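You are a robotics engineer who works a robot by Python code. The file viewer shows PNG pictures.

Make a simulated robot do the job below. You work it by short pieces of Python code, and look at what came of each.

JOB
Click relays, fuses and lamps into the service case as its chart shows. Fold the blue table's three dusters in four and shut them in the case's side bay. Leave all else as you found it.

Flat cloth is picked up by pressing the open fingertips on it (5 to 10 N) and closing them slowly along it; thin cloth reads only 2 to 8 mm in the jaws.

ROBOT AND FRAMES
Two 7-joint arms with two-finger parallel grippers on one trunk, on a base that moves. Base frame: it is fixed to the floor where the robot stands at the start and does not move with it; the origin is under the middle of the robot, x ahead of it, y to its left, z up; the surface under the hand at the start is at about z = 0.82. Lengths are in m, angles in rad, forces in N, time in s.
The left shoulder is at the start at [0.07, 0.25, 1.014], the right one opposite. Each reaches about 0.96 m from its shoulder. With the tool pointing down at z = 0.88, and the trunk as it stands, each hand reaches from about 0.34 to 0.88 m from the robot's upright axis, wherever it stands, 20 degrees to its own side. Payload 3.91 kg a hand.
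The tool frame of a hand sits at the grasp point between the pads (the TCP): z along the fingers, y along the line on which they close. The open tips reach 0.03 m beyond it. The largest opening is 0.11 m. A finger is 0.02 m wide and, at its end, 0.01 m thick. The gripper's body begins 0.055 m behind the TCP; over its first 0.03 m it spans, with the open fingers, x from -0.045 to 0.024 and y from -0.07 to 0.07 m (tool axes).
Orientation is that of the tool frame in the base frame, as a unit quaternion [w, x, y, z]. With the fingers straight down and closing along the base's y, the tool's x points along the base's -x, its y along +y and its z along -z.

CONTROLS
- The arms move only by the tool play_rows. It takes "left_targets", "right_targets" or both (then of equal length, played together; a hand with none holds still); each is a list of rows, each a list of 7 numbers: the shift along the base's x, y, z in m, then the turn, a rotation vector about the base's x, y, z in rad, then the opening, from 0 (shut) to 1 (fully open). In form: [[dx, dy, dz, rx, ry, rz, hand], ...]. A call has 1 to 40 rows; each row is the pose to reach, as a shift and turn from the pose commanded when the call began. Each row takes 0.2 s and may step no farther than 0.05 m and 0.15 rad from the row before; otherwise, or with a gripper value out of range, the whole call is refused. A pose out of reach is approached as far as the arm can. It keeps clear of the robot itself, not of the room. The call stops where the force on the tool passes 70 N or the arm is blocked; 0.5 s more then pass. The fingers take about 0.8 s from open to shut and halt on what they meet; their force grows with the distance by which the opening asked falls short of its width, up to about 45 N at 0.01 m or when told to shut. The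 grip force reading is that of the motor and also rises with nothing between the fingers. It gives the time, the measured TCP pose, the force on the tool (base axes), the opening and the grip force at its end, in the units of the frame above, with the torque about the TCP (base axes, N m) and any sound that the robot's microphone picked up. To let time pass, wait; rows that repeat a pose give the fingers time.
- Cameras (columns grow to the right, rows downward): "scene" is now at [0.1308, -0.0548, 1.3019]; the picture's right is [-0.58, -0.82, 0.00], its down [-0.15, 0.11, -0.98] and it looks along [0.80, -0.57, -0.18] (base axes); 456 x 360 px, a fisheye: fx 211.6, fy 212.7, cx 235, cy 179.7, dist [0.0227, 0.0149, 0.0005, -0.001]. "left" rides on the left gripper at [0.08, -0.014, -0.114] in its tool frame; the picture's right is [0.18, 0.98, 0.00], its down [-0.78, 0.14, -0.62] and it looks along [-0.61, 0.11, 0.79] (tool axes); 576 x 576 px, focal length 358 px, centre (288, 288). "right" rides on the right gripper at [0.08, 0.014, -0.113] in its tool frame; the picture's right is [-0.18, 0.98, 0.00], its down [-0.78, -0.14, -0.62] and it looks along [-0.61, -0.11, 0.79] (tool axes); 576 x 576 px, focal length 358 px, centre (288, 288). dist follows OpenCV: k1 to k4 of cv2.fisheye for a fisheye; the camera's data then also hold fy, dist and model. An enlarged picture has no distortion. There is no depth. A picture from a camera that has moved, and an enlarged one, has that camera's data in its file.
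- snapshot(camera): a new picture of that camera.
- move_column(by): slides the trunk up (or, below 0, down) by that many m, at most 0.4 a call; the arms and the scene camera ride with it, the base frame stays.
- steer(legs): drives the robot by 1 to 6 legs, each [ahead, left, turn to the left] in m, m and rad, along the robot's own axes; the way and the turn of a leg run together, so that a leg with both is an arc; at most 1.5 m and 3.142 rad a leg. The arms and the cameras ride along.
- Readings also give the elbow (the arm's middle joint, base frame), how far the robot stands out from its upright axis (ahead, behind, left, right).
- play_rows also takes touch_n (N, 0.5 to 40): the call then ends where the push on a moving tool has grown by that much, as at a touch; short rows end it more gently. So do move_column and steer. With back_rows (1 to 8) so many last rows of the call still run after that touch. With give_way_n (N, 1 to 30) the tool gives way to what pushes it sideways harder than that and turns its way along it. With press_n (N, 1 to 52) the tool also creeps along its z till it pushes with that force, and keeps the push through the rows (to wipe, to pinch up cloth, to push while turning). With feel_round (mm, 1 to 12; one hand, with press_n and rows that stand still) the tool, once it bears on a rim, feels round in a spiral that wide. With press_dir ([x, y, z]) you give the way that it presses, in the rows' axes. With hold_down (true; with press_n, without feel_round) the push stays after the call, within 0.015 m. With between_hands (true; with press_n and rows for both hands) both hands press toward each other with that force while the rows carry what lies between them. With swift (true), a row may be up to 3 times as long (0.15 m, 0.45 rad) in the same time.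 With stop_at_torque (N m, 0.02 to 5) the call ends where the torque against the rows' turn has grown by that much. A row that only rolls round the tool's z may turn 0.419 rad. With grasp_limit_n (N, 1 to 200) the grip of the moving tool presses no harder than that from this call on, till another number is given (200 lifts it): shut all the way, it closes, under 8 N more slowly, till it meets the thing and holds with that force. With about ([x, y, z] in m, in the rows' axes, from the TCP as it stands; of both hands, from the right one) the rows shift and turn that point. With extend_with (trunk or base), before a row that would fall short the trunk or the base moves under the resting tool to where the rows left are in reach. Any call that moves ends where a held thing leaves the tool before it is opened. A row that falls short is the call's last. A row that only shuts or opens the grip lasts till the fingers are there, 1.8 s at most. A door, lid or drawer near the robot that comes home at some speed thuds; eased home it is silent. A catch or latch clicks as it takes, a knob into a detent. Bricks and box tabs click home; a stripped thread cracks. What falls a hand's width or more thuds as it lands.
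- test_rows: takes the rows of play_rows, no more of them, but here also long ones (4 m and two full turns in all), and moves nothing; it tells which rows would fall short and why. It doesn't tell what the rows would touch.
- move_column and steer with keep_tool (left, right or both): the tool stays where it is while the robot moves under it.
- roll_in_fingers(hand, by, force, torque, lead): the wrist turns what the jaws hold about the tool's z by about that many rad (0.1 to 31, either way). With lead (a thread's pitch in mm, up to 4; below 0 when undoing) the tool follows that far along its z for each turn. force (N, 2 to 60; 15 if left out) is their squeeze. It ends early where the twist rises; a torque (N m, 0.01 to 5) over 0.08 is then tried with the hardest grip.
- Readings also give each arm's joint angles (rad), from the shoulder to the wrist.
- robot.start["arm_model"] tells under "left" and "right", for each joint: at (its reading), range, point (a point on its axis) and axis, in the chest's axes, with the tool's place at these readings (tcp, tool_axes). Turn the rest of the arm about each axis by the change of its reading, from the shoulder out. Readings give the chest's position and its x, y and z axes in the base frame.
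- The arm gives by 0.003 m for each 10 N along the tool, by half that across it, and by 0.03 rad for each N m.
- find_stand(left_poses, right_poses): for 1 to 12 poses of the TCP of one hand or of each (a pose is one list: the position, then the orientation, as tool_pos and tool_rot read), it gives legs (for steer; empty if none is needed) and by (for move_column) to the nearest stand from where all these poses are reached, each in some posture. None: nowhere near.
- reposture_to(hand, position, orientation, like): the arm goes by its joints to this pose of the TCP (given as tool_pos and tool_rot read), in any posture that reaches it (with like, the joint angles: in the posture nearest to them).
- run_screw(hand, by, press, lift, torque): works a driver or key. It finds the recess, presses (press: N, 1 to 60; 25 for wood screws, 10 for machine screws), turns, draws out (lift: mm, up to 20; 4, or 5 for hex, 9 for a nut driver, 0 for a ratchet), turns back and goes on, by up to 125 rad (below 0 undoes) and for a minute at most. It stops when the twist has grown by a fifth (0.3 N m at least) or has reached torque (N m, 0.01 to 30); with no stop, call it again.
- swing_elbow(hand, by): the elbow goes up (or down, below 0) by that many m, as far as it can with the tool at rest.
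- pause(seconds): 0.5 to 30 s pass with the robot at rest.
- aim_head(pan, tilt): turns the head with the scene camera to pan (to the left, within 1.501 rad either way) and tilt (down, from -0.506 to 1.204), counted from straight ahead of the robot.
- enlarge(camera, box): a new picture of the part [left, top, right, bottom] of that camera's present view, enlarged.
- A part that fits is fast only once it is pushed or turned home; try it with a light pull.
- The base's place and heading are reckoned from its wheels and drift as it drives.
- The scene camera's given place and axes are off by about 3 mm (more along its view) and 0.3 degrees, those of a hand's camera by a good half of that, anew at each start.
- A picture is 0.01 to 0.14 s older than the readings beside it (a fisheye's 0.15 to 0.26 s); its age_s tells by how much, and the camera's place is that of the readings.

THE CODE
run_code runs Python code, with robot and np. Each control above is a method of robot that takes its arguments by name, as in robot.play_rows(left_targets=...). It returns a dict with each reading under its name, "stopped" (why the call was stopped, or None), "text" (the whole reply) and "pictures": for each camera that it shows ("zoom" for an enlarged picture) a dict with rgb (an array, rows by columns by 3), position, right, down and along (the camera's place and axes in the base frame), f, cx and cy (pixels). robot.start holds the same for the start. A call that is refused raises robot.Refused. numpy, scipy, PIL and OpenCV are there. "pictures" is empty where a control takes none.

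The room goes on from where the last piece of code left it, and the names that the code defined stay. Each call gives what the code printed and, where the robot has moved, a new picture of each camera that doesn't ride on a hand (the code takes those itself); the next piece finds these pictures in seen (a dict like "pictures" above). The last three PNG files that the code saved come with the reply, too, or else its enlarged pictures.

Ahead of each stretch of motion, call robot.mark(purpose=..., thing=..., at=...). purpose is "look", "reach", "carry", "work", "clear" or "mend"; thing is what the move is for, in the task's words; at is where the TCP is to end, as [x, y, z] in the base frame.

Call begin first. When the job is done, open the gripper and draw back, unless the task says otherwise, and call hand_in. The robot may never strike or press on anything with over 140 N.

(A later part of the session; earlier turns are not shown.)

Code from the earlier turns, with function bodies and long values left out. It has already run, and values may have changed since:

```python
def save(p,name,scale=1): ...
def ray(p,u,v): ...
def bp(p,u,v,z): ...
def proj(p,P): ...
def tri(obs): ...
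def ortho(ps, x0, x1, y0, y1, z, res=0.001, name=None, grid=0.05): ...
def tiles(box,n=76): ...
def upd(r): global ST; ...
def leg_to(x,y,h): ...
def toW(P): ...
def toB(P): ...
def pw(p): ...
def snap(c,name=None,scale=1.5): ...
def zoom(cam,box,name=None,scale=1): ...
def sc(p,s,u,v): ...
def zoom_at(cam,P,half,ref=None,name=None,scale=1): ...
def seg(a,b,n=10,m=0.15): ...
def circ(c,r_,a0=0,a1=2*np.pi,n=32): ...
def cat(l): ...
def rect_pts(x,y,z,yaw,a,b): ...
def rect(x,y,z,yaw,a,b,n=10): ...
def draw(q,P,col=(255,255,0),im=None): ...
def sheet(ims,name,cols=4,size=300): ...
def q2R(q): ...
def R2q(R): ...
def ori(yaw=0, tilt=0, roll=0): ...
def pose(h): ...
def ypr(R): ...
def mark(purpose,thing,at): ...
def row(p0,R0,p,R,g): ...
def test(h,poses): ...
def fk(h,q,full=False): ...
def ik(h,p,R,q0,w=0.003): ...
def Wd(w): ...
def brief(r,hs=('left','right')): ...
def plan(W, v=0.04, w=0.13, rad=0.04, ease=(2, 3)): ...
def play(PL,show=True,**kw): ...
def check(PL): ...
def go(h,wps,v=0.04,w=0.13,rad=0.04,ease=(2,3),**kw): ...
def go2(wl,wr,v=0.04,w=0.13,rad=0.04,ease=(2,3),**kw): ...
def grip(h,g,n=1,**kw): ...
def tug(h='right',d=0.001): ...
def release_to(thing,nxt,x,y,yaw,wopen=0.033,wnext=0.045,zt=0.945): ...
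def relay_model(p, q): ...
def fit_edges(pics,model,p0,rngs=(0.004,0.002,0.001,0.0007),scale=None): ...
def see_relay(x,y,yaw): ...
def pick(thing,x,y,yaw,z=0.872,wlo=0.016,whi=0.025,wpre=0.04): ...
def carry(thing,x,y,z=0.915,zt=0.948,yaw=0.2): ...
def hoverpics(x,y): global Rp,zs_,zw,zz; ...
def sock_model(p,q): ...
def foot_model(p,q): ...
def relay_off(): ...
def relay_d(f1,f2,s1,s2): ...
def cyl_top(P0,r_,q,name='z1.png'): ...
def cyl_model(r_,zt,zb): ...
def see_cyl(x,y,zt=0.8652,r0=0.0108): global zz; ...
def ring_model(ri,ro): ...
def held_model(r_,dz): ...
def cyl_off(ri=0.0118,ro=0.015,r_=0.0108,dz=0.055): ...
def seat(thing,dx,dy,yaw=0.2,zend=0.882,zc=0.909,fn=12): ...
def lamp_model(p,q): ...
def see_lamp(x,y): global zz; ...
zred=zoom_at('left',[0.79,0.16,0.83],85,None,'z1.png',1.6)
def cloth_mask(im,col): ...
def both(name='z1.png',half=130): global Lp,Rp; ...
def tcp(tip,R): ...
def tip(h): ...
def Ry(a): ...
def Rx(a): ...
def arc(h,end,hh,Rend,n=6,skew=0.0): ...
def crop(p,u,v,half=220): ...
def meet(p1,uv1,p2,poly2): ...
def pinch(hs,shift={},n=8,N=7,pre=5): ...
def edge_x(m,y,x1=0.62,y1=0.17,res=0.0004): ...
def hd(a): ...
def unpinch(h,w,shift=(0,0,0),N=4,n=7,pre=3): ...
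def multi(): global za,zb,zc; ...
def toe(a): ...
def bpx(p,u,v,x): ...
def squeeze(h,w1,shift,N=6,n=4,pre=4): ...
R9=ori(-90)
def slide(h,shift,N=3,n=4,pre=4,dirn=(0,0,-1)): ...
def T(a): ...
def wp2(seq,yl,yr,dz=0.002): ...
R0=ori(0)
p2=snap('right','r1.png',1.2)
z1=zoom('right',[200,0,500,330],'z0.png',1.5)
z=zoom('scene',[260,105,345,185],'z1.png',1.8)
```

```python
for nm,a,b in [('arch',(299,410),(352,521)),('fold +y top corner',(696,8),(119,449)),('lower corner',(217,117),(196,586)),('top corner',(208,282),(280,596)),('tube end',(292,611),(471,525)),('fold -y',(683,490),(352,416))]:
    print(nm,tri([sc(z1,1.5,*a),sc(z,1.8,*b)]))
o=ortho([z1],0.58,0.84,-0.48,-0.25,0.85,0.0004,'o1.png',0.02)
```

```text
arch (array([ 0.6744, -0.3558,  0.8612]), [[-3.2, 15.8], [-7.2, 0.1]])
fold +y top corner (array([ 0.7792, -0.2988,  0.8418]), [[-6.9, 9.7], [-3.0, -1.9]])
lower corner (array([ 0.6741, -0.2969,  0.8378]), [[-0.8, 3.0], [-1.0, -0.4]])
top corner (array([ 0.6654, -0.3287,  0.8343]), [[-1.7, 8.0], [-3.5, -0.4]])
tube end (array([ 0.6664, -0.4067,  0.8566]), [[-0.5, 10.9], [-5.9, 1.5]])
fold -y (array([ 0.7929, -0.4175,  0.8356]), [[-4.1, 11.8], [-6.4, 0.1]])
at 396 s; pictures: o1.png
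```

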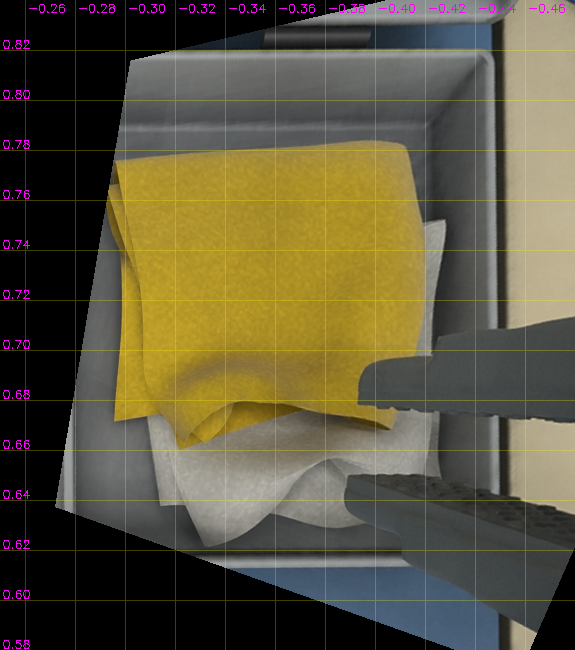

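```python
l=snap('left','l0.png',1.3)
zs=zoom('scene',[122,130,186,194],'z1.png',2)
o=ortho([zred],0.66,0.92,0.02,0.28,0.83,0.0003,'o1.png',0.02)
print(zred['position'],zred['along'])
```

```text
[0.5672 0.129  1.2866] [ 0.6031  0.1082 -0.7903]
at 396 s; pictures: l0.png, z1.png, o1.png
```

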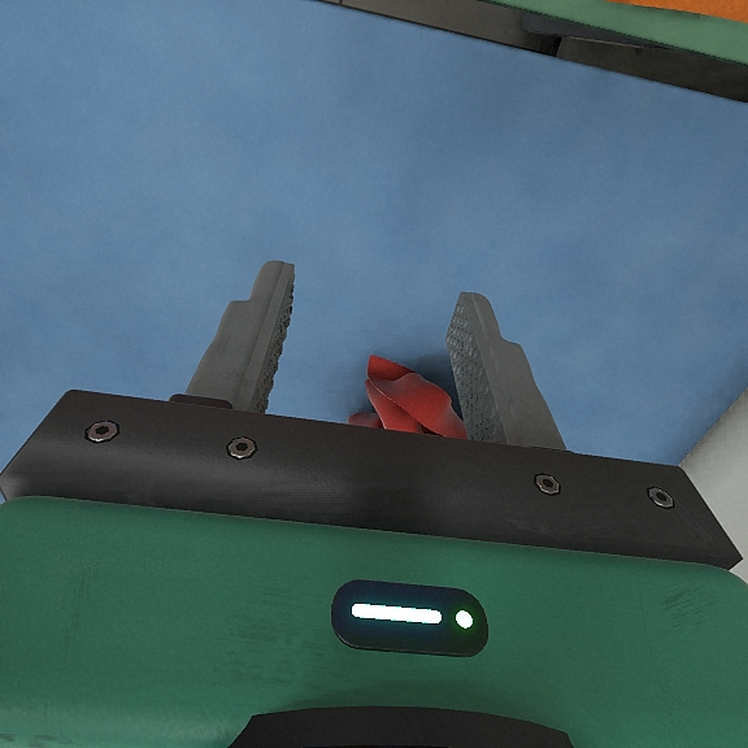

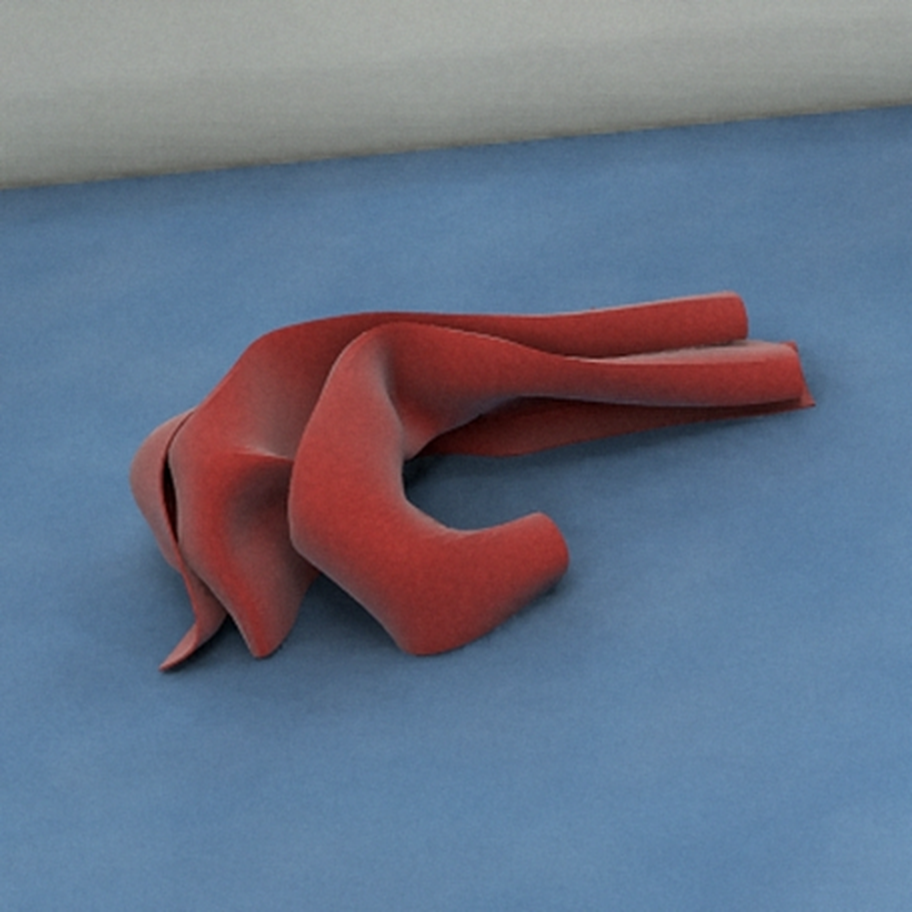

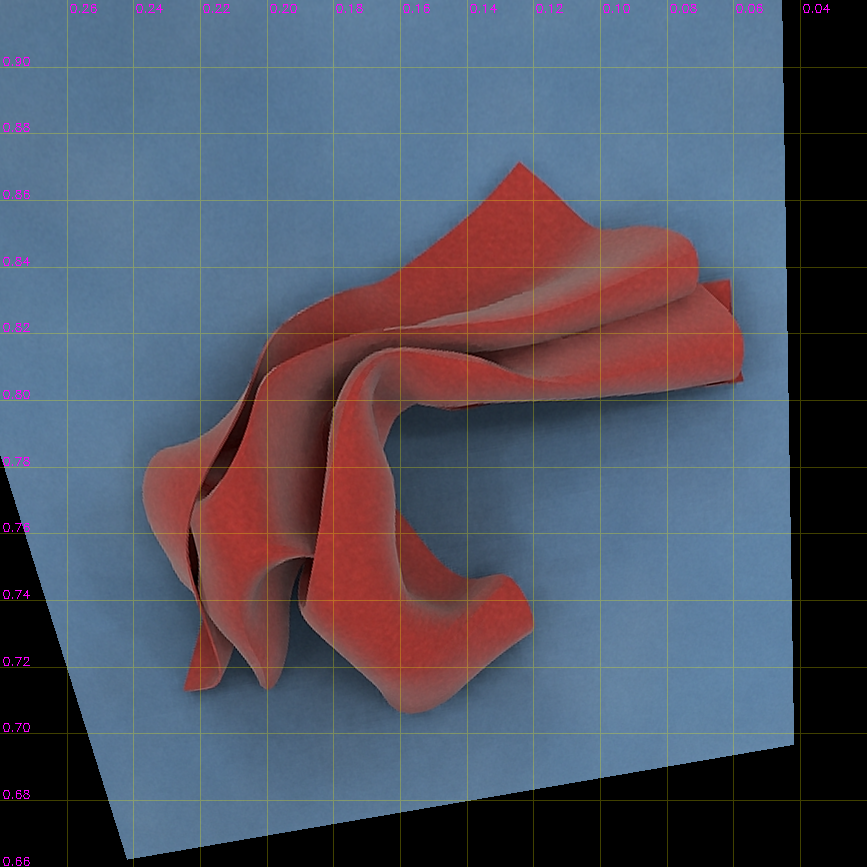

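```python
mark('reach','red duster',(0.72,0.222,0.925))
r=go('left',[((0.71,0.27,0.965),ori(-35),Wd(0.03)),((0.72,0.222,0.925),R0,Wd(0.03))],v=0.03,w=0.14,rad=0.04)
l=snap('left','l0.png',1.3)
zl=zoom_at('left',(0.73,0.215,0.835),90,None,'z1.png',1.5)
```

```text
t=399.9 stopped=None
 left p=[0.7205 0.2226 0.9243] ypr=[ 0.  -0.4  0.3] F=[0.4 0.  0.1] w=0.0304 gf=0.1 q=[ 2.01  0.47 -2.1   1.2   2.05 -1.44  0.6 ]
 left joints allow a turn about the tool's z of: [3.665, -2.443]
at 400 s; pictures: scene, l0.png, z1.png
```

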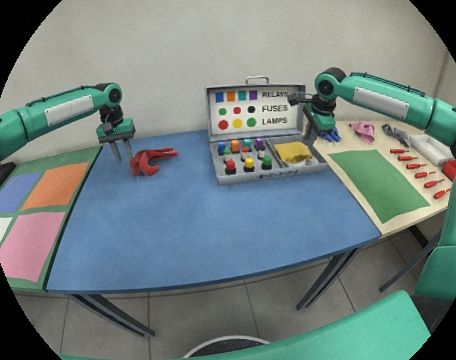

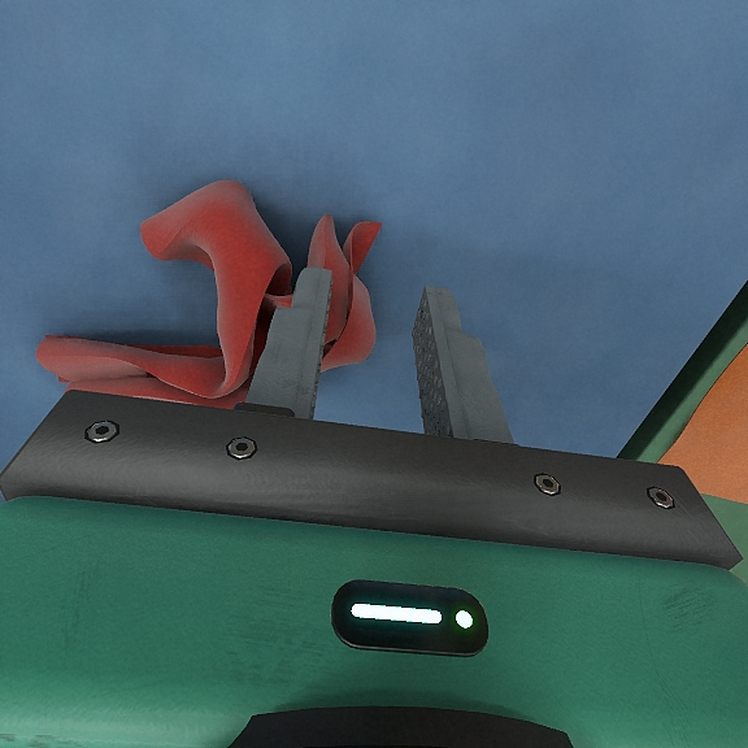

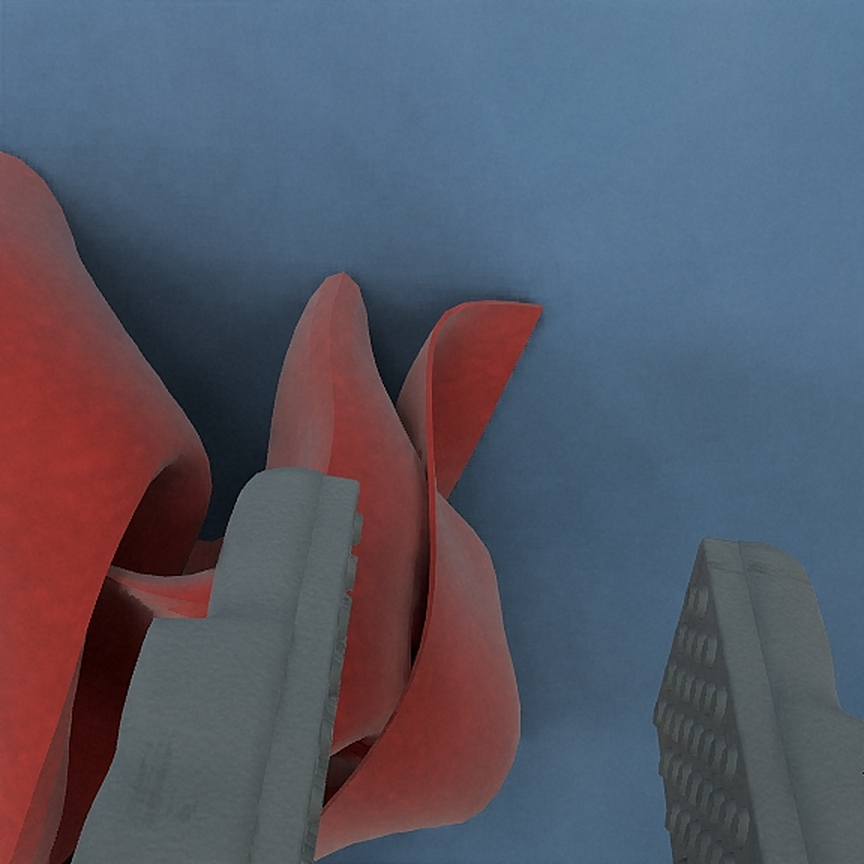

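```python
print('B',tri([sc(zl,1.5,541,309),sc(zs,2,162,667)]))
print('pleat tip',tri([sc(zl,1.5,343,272),sc(zs,2,262,657)]))
# edge curve matching
e_s=np.array([(162,667),(180,650),(196,628),(193,600),(182,565),(170,520),(163,480),(166,450),(180,423),(196,408)],float)
e_l=np.array([(541,309),(500,303),(462,307),(440,322),(430,350),(430,420),(432,500),(430,600),(415,680),(385,745),(325,812)],float)
def dens(e,n=40): return np.concatenate([np.linspace(a,b,n,endpoint=False) for a,b in zip(e[:-1],e[1:])])
D=dens(e_s)
for u,v in e_l:
    best=min(((sum(np.hypot(*x) for x in t[1]),i,t[0]) for i,t in ((i,tri([sc(zl,1.5,u,v),sc(zs,2,*d)])) for i,d in enumerate(D))),key=lambda x:x[0])
    print((u,v),np.round(D[best[1]]),round(best[0],1),best[2], np.round(bp(*sc(zl,1.5,u,v),0.835),3))
o=ortho([zl],0.68,0.80,0.16,0.27,0.83,0.00015,'o1.png',0.01)
```

```text
B (array([0.7163, 0.2275, 0.8214]), [[7.0, -2.2], [2.7, -1.3]])
pleat tip (array([0.7161, 0.2022, 0.8212]), [[7.4, -3.0], [2.7, -1.7]])
(np.float64(541.0), np.float64(309.0)) [171. 659.] 0.1 [0.7164 0.2261 0.8232] [0.712 0.225 0.835]
(np.float64(500.0), np.float64(303.0)) [184. 644.] 0.2 [0.7146 0.2205 0.8289] [0.712 0.22  0.835]
(np.float64(462.0), np.float64(307.0)) [196. 627.] 0.2 [0.714  0.2158 0.8343] [0.714 0.216 0.835]
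(np.float64(440.0), np.float64(322.0)) [193. 600.] 0.2 [0.7127 0.2132 0.844 ] [0.716 0.214 0.835]
(np.float64(430.0), np.float64(350.0)) [184. 571.] 0.2 [0.7124 0.2123 0.8536] [0.72  0.213 0.835]
(np.float64(430.0), np.float64(420.0)) [175. 540.] 0.2 [0.7178 0.2134 0.8598] [0.728 0.214 0.835]
(np.float64(432.0), np.float64(500.0)) [168. 510.] 0.3 [0.7247 0.2148 0.8647] [0.739 0.216 0.835]
(np.float64(430.0), np.float64(600.0)) [164. 474.] 0.3 [0.7343 0.2162 0.8696] [0.753 0.218 0.835]
(np.float64(415.0), np.float64(680.0)) [168. 447.] 0.1 [0.7432 0.2159 0.8722] [0.766 0.218 0.835]
(np.float64(385.0), np.float64(745.0)) [180. 423.] 0.3 [0.7512 0.2138 0.874 ] [0.777 0.215 0.835]
(np.float64(325.0), np.float64(812.0)) [196. 408.] 16.9 [0.76   0.2098 0.8741] [0.79  0.208 0.835]
at 400 s; pictures: o1.png
```

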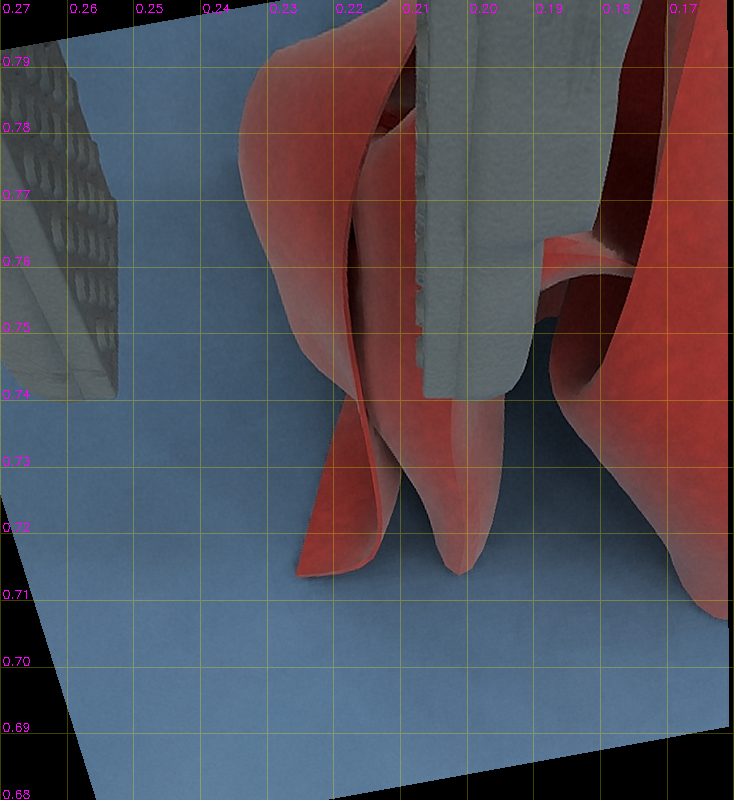

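```python
Rg=ori(0,40)
d=Rg.apply([0,0,1]);Pt=np.array([0.7245,0.217,0.839])
mark('reach','red duster',tuple(tcp(Pt,Rg)))
r=go('left',[(tcp(Pt-0.045*d,Rg),Rg,Wd(0.021)),(tcp(Pt-0.022*d,Rg),Rg,None)],v=0.025,w=0.12,rad=0.015)
zl=zoom('left',[200,130,380,310],'z1.png',1.3)
zs=zoom('scene',[112,135,162,185],'z2.png',1.6)
```

```text
t=402.2 stopped=None
 left p=[0.6904 0.2179 0.8793] ypr=[ 0.3 39.8 -0.3] F=[-0.1 -0.  -0.5] w=0.0203 gf=0.0 q=[ 2.05  0.71 -2.18  1.85  1.13 -0.92  1.34]
 left joints allow a turn about the tool's z of: [4.538, -1.745]
at 402 s; pictures: scene, z1.png, z2.png
```

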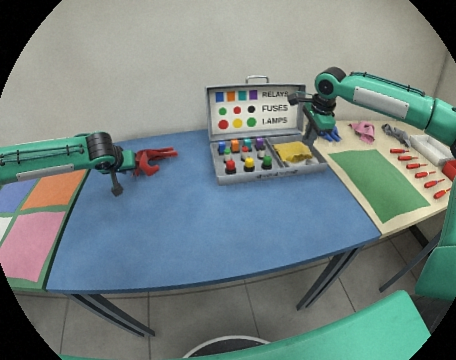

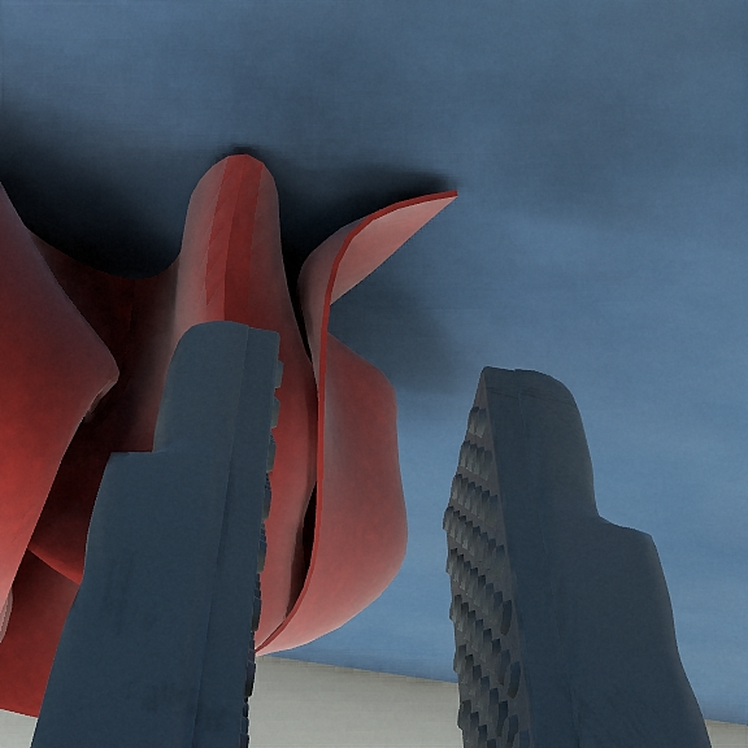

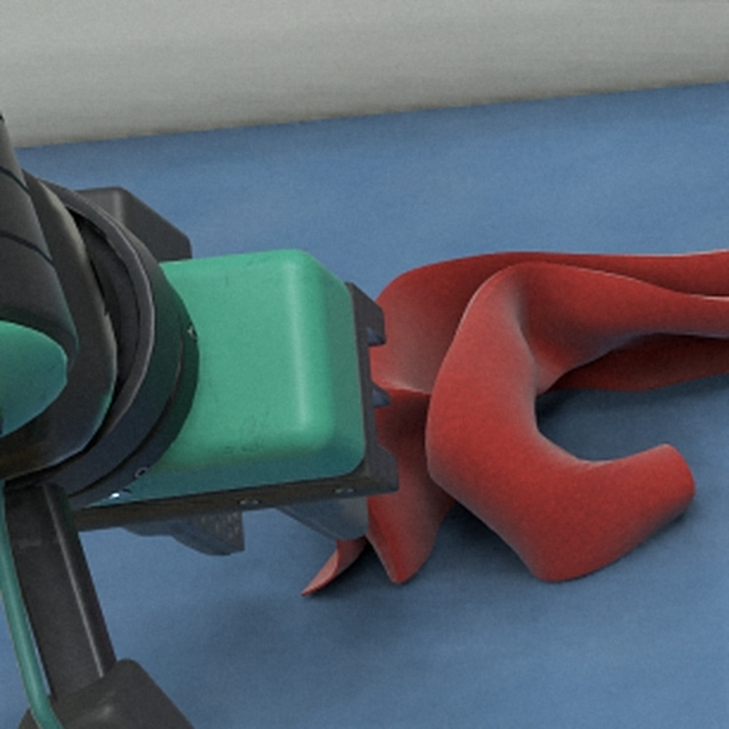

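```python
r=go('left',[(tcp(Pt+[0,-0.0003,0],Rg),Rg,None)],v=0.008,ease=(1,2))
za=zoom('left',[200,130,380,310],'z0.png',1.1)
r=go('left',[(tcp(Pt+[0,-0.002,0],Rg),Rg,0.0),(None,None,None)],ease=(1,1))
r=grip('left',0,2)
zb=zoom('left',[200,130,380,310],'z1.png',1.1)
mark('work','red duster',tuple(tcp((0.69,0.235,0.865),Rg)))
r=go('left',[(tcp((0.69,0.235,0.865),Rg),Rg,None)],v=0.012,ease=(2,2))
l=snap('left','l0.png',1.3)
```

```text
t=403.3 stopped=None
 left p=[0.705  0.2161 0.8612] ypr=[ 0.  40.3  0.3] F=[-0.1 -0.1 -0.4] w=0.0203 gf=0.1 q=[ 2.01  0.69 -2.17  1.8   1.09 -0.9   1.35]
 left joints allow a turn about the tool's z of: [4.538, -1.92]
t=404.1 stopped=None
 left p=[0.7062 0.2158 0.8627] ypr=[-0.1 40.2 -0.4] F=[ 0.1 -0.5 -0.2] w=0.0014 gf=45.4 q=[ 2.02  0.68 -2.19  1.8   1.11 -0.88  1.34]
 left joints allow a turn about the tool's z of: [4.538, -1.92]
t=404.6 stopped=None
 left p=[0.7061 0.2155 0.8628] ypr=[-0.1 40.2 -0.4] F=[-0.3 -0.4 -0.5] w=0.0014 gf=45.0 q=[ 2.02  0.68 -2.19  1.8   1.11 -0.88  1.34]
 left joints allow a turn about the tool's z of: [4.538, -1.92]
t=406.3 stopped=None
 left p=[0.6704 0.2352 0.8877] ypr=[ 0.3 39.7 -0.2] F=[-0.2 -0.1 -0.2] w=0.0014 gf=45.3 q=[ 2.04  0.8  -2.12  1.91  1.12 -0.98  1.3 ]
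 left joints allow a turn about the tool's z of: [4.363, -1.745]
at 406 s; pictures: scene, z0.png, z1.png, l0.png
```

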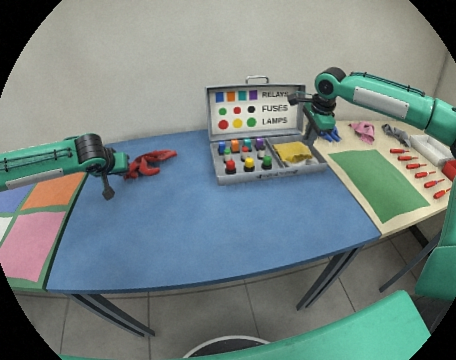

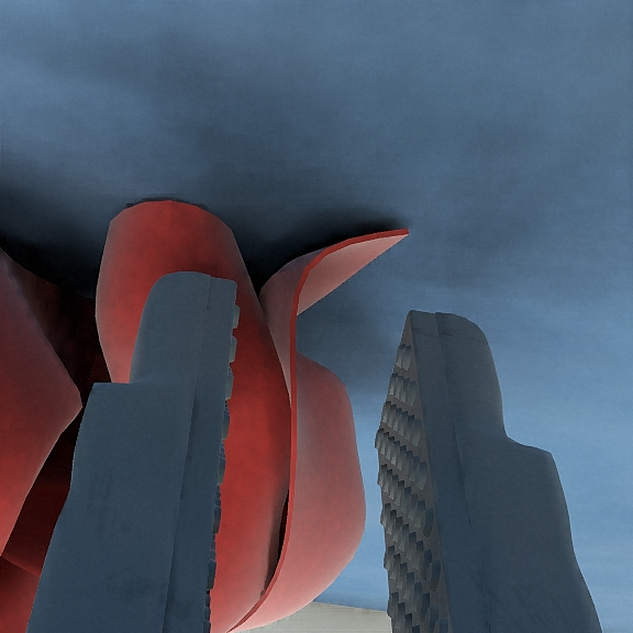

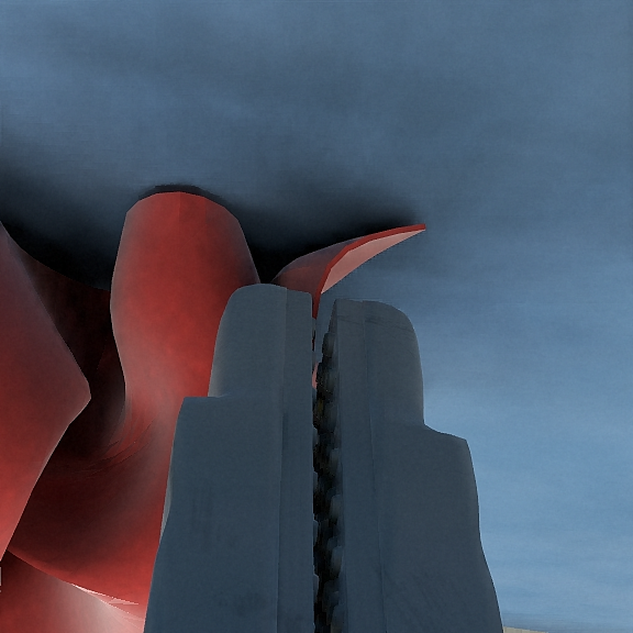

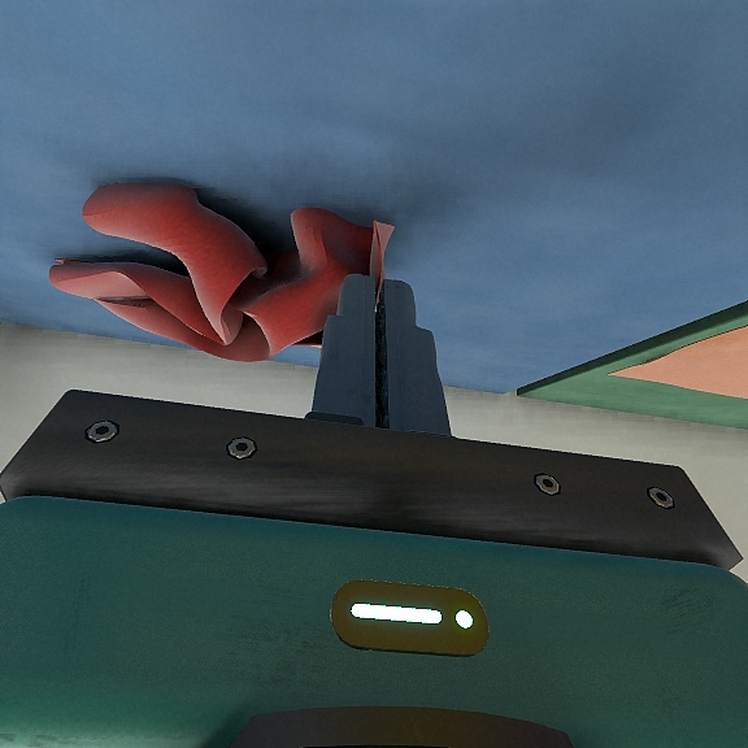

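```python
Rl=ori(-25,15)
mark('work','red duster',tuple(tcp((0.45,0.33,0.88),Rl)))
r=go2([(tcp((0.57,0.30,0.875),ori(-15,28)),ori(-15,28),None),(tcp((0.45,0.33,0.88),Rl),Rl,None)],
      [((0.60,-0.22,0.975),ori(-70),Wd(0.04)),((0.60,-0.05,0.975),ori(-50),Wd(0.056))],v=0.025,w=0.1,rad=0.05,ease=(3,3))
s=snap('scene','s0.png',2)
zs=zoom('scene',[70,140,190,250],'z2.png',1.8)
```

```text
t=410.9 stopped=None
 left p=[0.4435 0.3328 0.9089] ypr=[-25.3  15.    0.3] F=[ 0.4 -0.3  0.1] w=0.0014 gf=44.8 q=[ 2.29  1.35 -2.09  2.3   1.68 -1.38  0.49]
 right p=[ 0.5999 -0.0502  0.9745] ypr=[-50.4  -0.3  -0. ] F=[0.1 0.3 0.5] w=0.0572 gf=0.1 q=[ 2.07  0.34 -1.88  1.52  2.05 -1.48  1.96]
 left joints allow a turn about the tool's z of: [3.491, -2.443] | right joints allow a turn about the tool's z of: [1.396, -5.061]
at 411 s; pictures: scene, s0.png, z2.png
```

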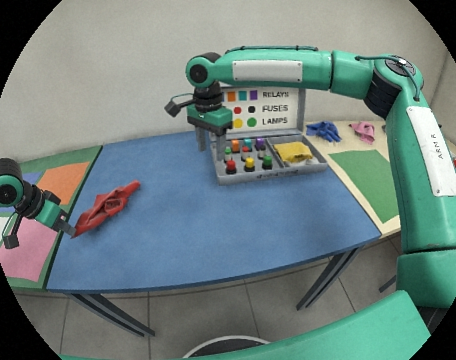

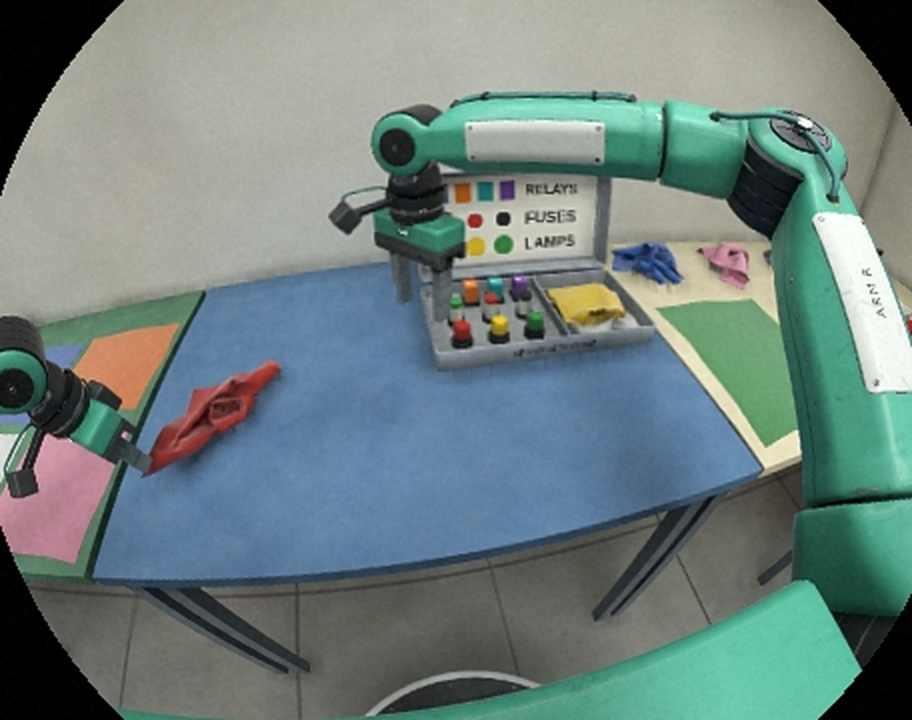

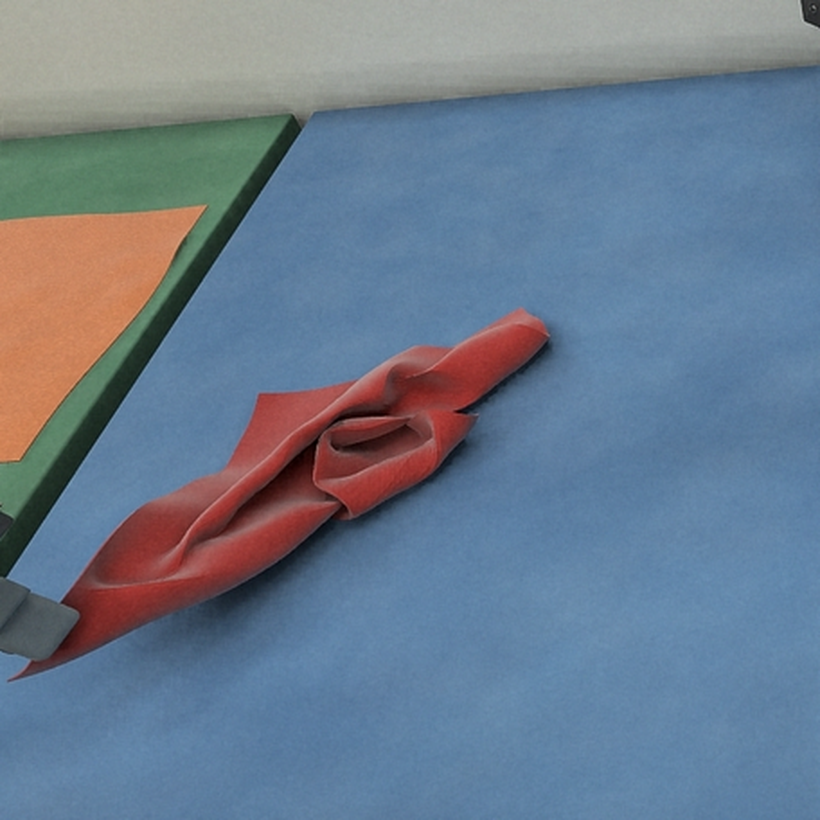

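```python
l=snap('left','l0.png',1.3)
o=ortho([zs],0.42,0.78,0.10,0.42,0.823,0.0004,'o1.png',0.02)
print(bp(*sc(zs,1.8,259,393),0.822), bp(*sc(zs,1.8,478,415),0.825),bp(*sc(zs,1.8,548,335),0.825))
```

```text
[0.6499 0.3444 0.822 ] [0.6026 0.2144 0.825 ] [0.6662 0.1863 0.825 ]
at 411 s; pictures: l0.png, o1.png
```

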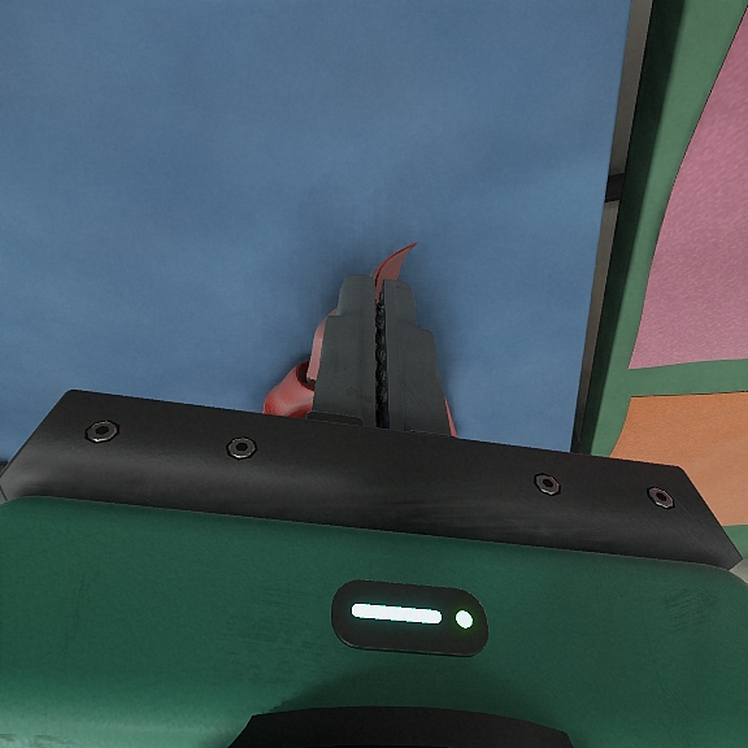

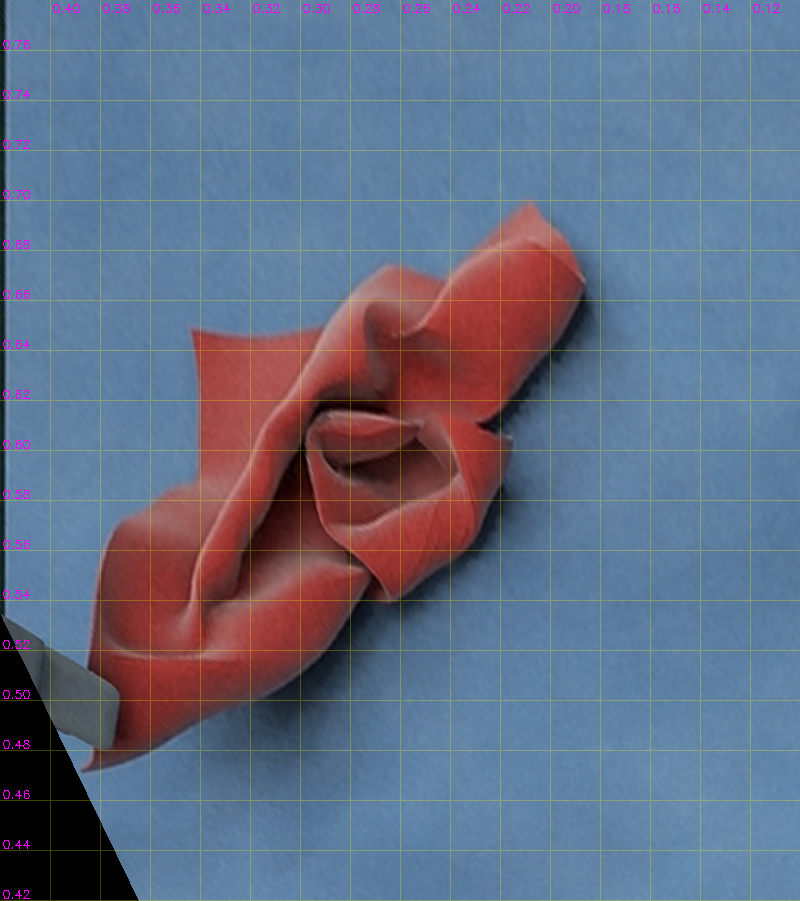

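```python
Rs=Rx(65)*R9
print(Rs.apply([0,0,1]),Rs.apply([1,0,0]))
L=[((0.50,0.31,1.02),ori(-45,8),None),((0.52,0.25,1.15),ori(-70,0),None),((0.51,0.17,1.205),R9,None)]
Rr=[((0.57,-0.08,0.99),Rx(15)*ori(-65),None),((0.53,-0.10,0.99),Rx(42)*ori(-80),None),((0.51,-0.08,0.99),Rs,Wd(0.06))]
PL=plan({'left':L,'right':Rr},v=0.025,w=0.11,rad=0.05,ease=(3,5));print(check(PL))
```

```text
[-0.      0.9063 -0.4226] [-0.      0.4226  0.9063]
every row is in reach
at 411 s; pictures: scene
```

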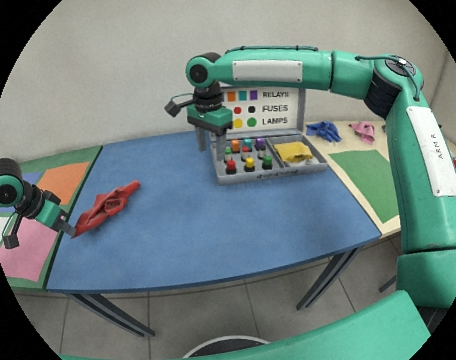

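```python
mark('work','red duster',(0.51,0.17,1.205))
r=play(PL)
s=snap('scene','s0.png',2)
pr=snap('right','r0.png',1.3)
pl=snap('left','l0.png',1.3)
```

```text
t=415.7 stopped=None
 left p=[0.5093 0.1699 1.205 ] ypr=[-89.9  -0.    0.2] F=[-0.1  0.2  0.5] w=0.0014 gf=44.8 q=[ 2.4   0.58 -1.73  1.52  2.25 -1.9  -0.57]
 right p=[ 0.5096 -0.0801  0.99  ] ypr=[-89.9 -64.5  -0.2] F=[0.2 0.3 0.1] w=0.0602 gf=0.1 q=[ 1.77  0.95 -1.64  2.02  2.48 -0.68  2.26]
 left joints allow a turn about the tool's z of: [2.443, -4.014] | right joints allow a turn about the tool's z of: [1.047, -5.76]
at 416 s; pictures: scene, s0.png, r0.png, l0.png
```

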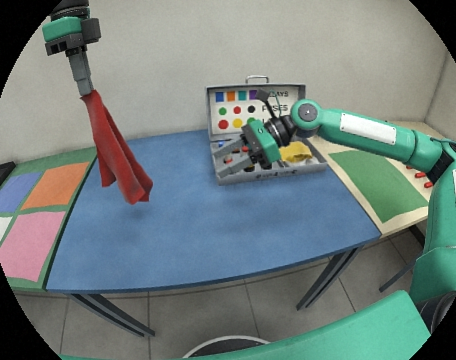

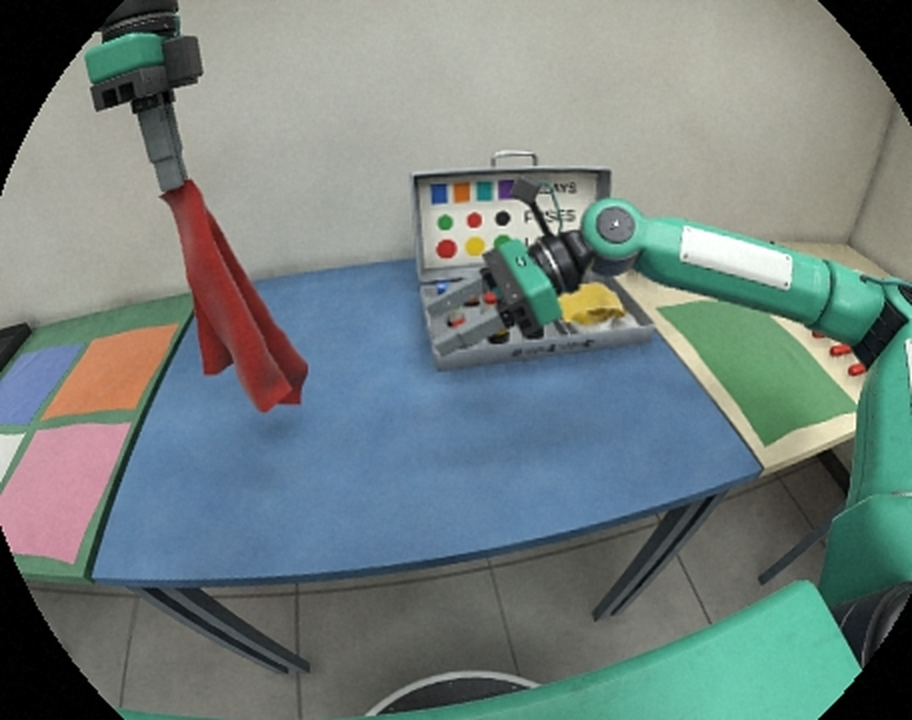

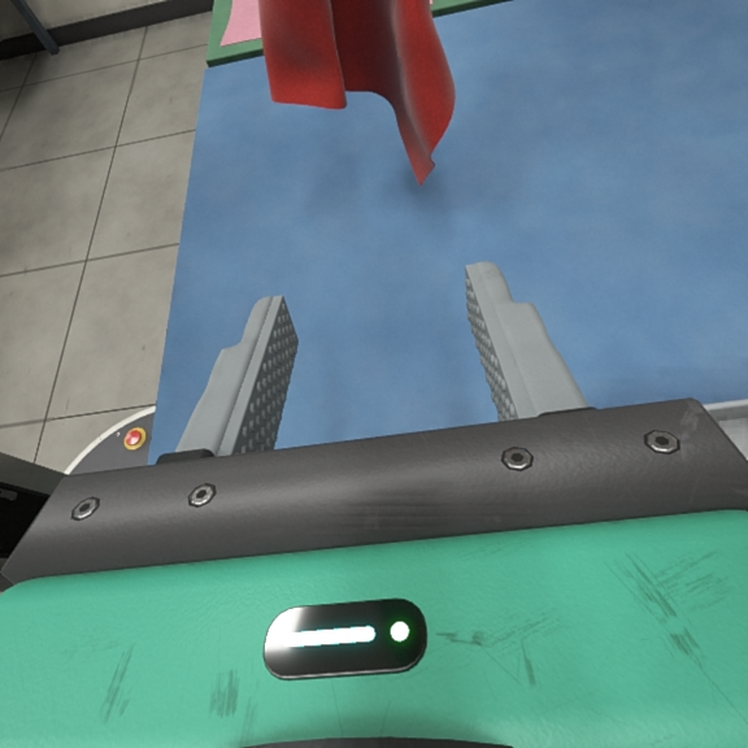

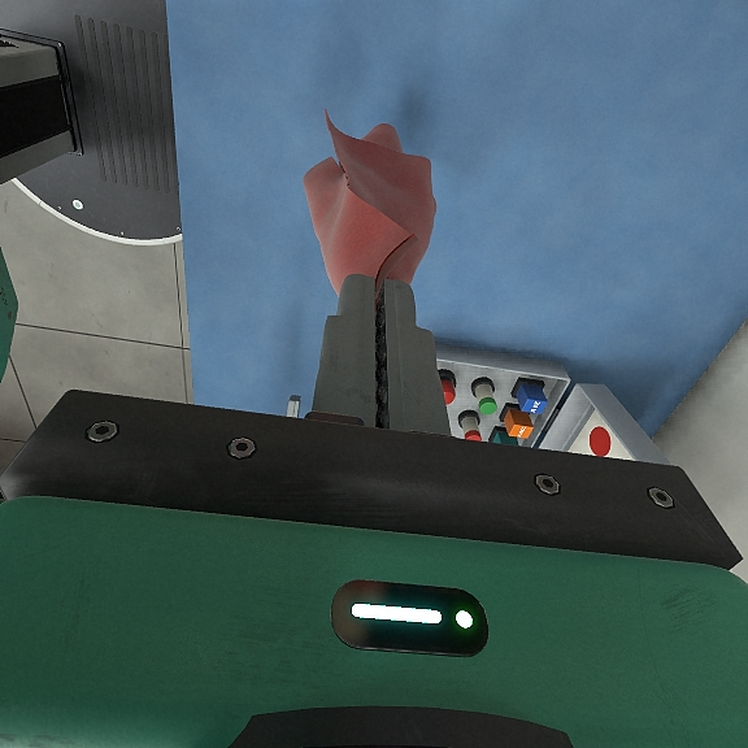

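```python
zs=zoom('scene',[60,85,185,210],'z1.png',2)
zs2=zoom('scene',[95,150,160,215],'z2.png',2)
zl=zoom('left',[210,70,370,230],'z3.png',1.5)
```

```text
at 418 s; pictures: z1.png, z2.png, z3.png
```

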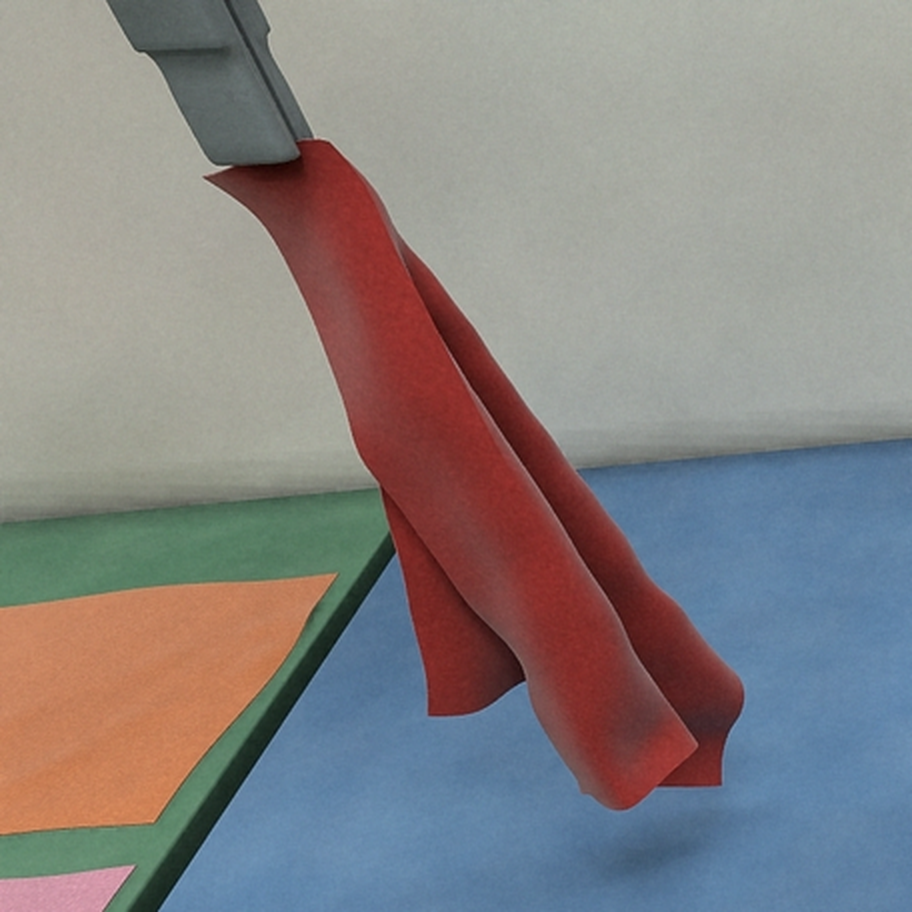

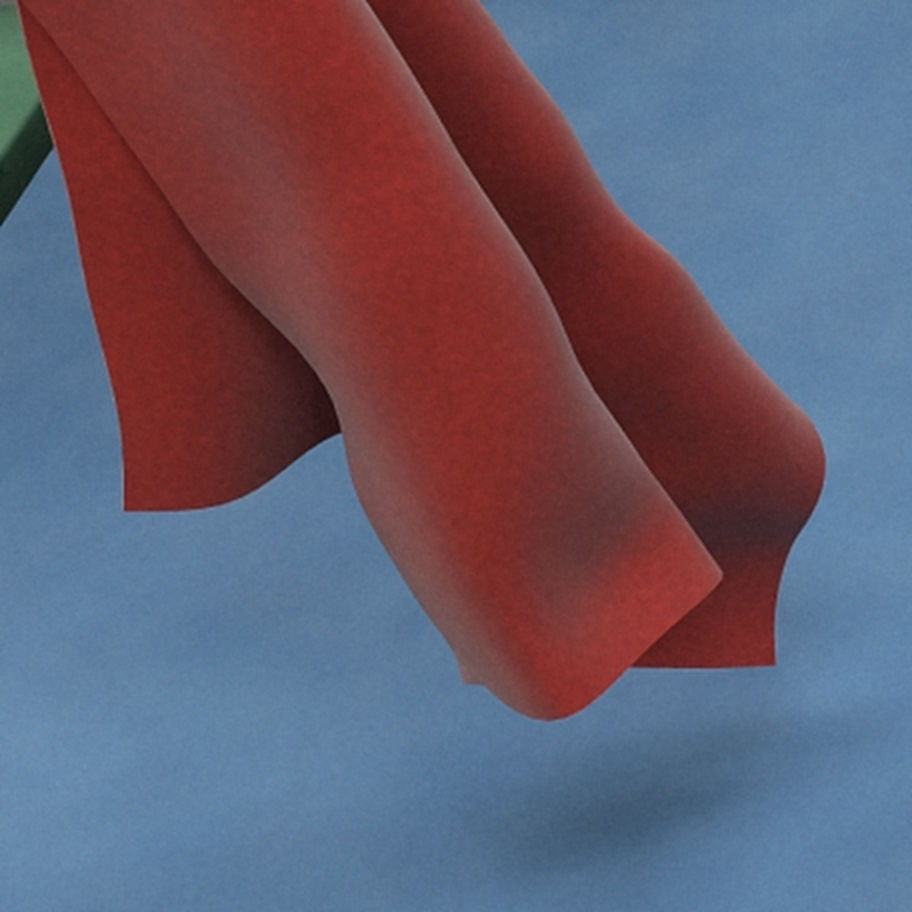

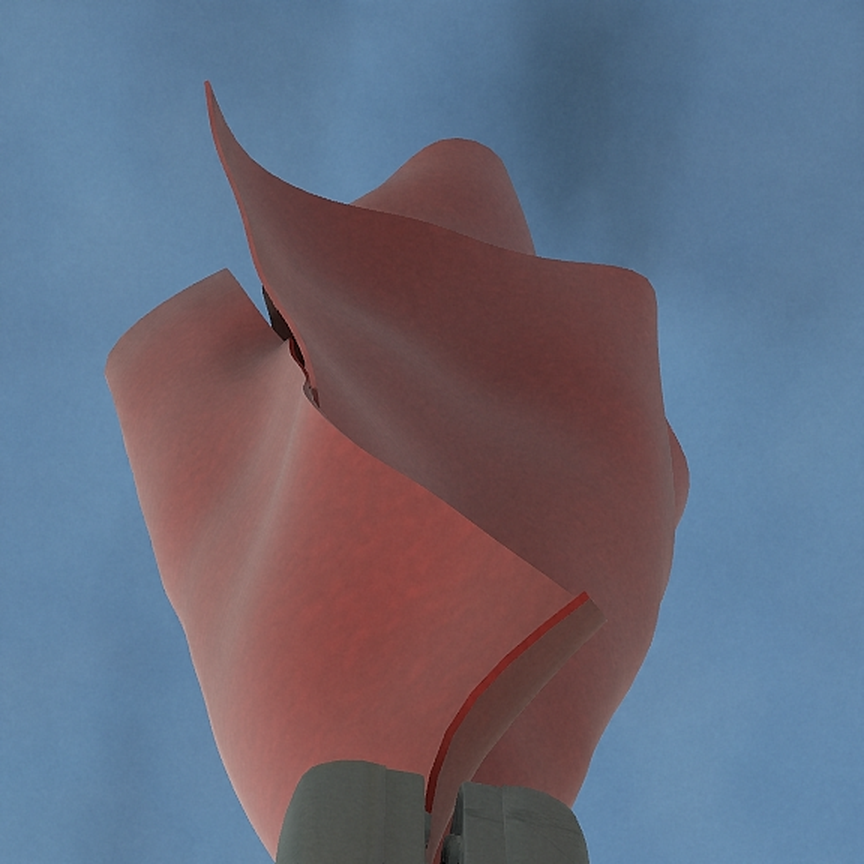

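```python
A=tri([sc(zl,1.5,208,81),sc(zs2,2,124,510)]);print('A',A)
print('C',tri([sc(zl,1.5,227,270),sc(zs2,2,465,683)]))
print('B',tri([sc(zl,1.5,586,594),sc(zs,2,204,177)]))
def match(pa,sa,ea,pb,sb,eb):
    D=dens(np.array(eb,float));out=[]
    for u,v in ea:
        best=min(((sum(np.hypot(*x) for x in t[1]),i,t[0]) for i,t in ((i,tri([sc(pa,sa,u,v),sc(pb,sb,*d)])) for i,d in enumerate(D))),key=lambda x:x[0])
        print((u,v),np.round(D[best[1]]),round(best[0],1),best[2]);out.append(best[2])
    return np.array(out)
print('edge AB'); E1=match(zs2,2,[(124,510),(122,440),(112,370),(90,270),(60,150),(25,20)],zl,1.5,[(208,81),(212,130),(232,190),(250,245),(265,290),(300,350),(318,405)])
print('edge AD'); E2=match(zs2,2,[(124,510),(180,511),(230,502),(280,470),(335,436)],zl,1.5,[(208,81),(222,120),(250,162),(300,190),(360,206),(430,225),(530,256),(640,272)])
```

```text
A (array([0.4724, 0.1964, 0.9882]), [[-0.9, -1.8], [1.3, -0.7]])
C (array([0.4751, 0.1591, 0.9352]), [[-2.8, -6.0], [4.1, -2.8]])
B (array([0.5181, 0.1957, 1.1678]), [[-2.2, -5.9], [1.1, -0.7]])
edge AB
(124, 510) [208.  81.] 3.5 [0.4724 0.1964 0.9882]
(122, 440) [212. 128.] 0.1 [0.4748 0.1924 1.0011]
(112, 370) [225. 169.] 0.3 [0.478  0.1897 1.0134]
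(90, 270) [243. 224.] 0.1 [0.4822 0.1868 1.0307]
(60, 150) [265. 290.] 0.3 [0.4868 0.184  1.0508]
(25, 20) [303. 358.] 0.2 [0.493  0.1821 1.0708]
edge AD
(124, 510) [208.  81.] 3.5 [0.4724 0.1964 0.9882]
(180, 511) [223. 121.] 0.1 [0.4752 0.1905 0.984 ]
(230, 502) [250. 162.] 0.1 [0.4799 0.185  0.9809]
(280, 470) [326. 197.] 0.1 [0.4923 0.1815 0.9771]
(335, 436) [430. 225.] 0.1 [0.5098 0.179  0.9701]
at 418 s; pictures: none, as the robot has not moved
```

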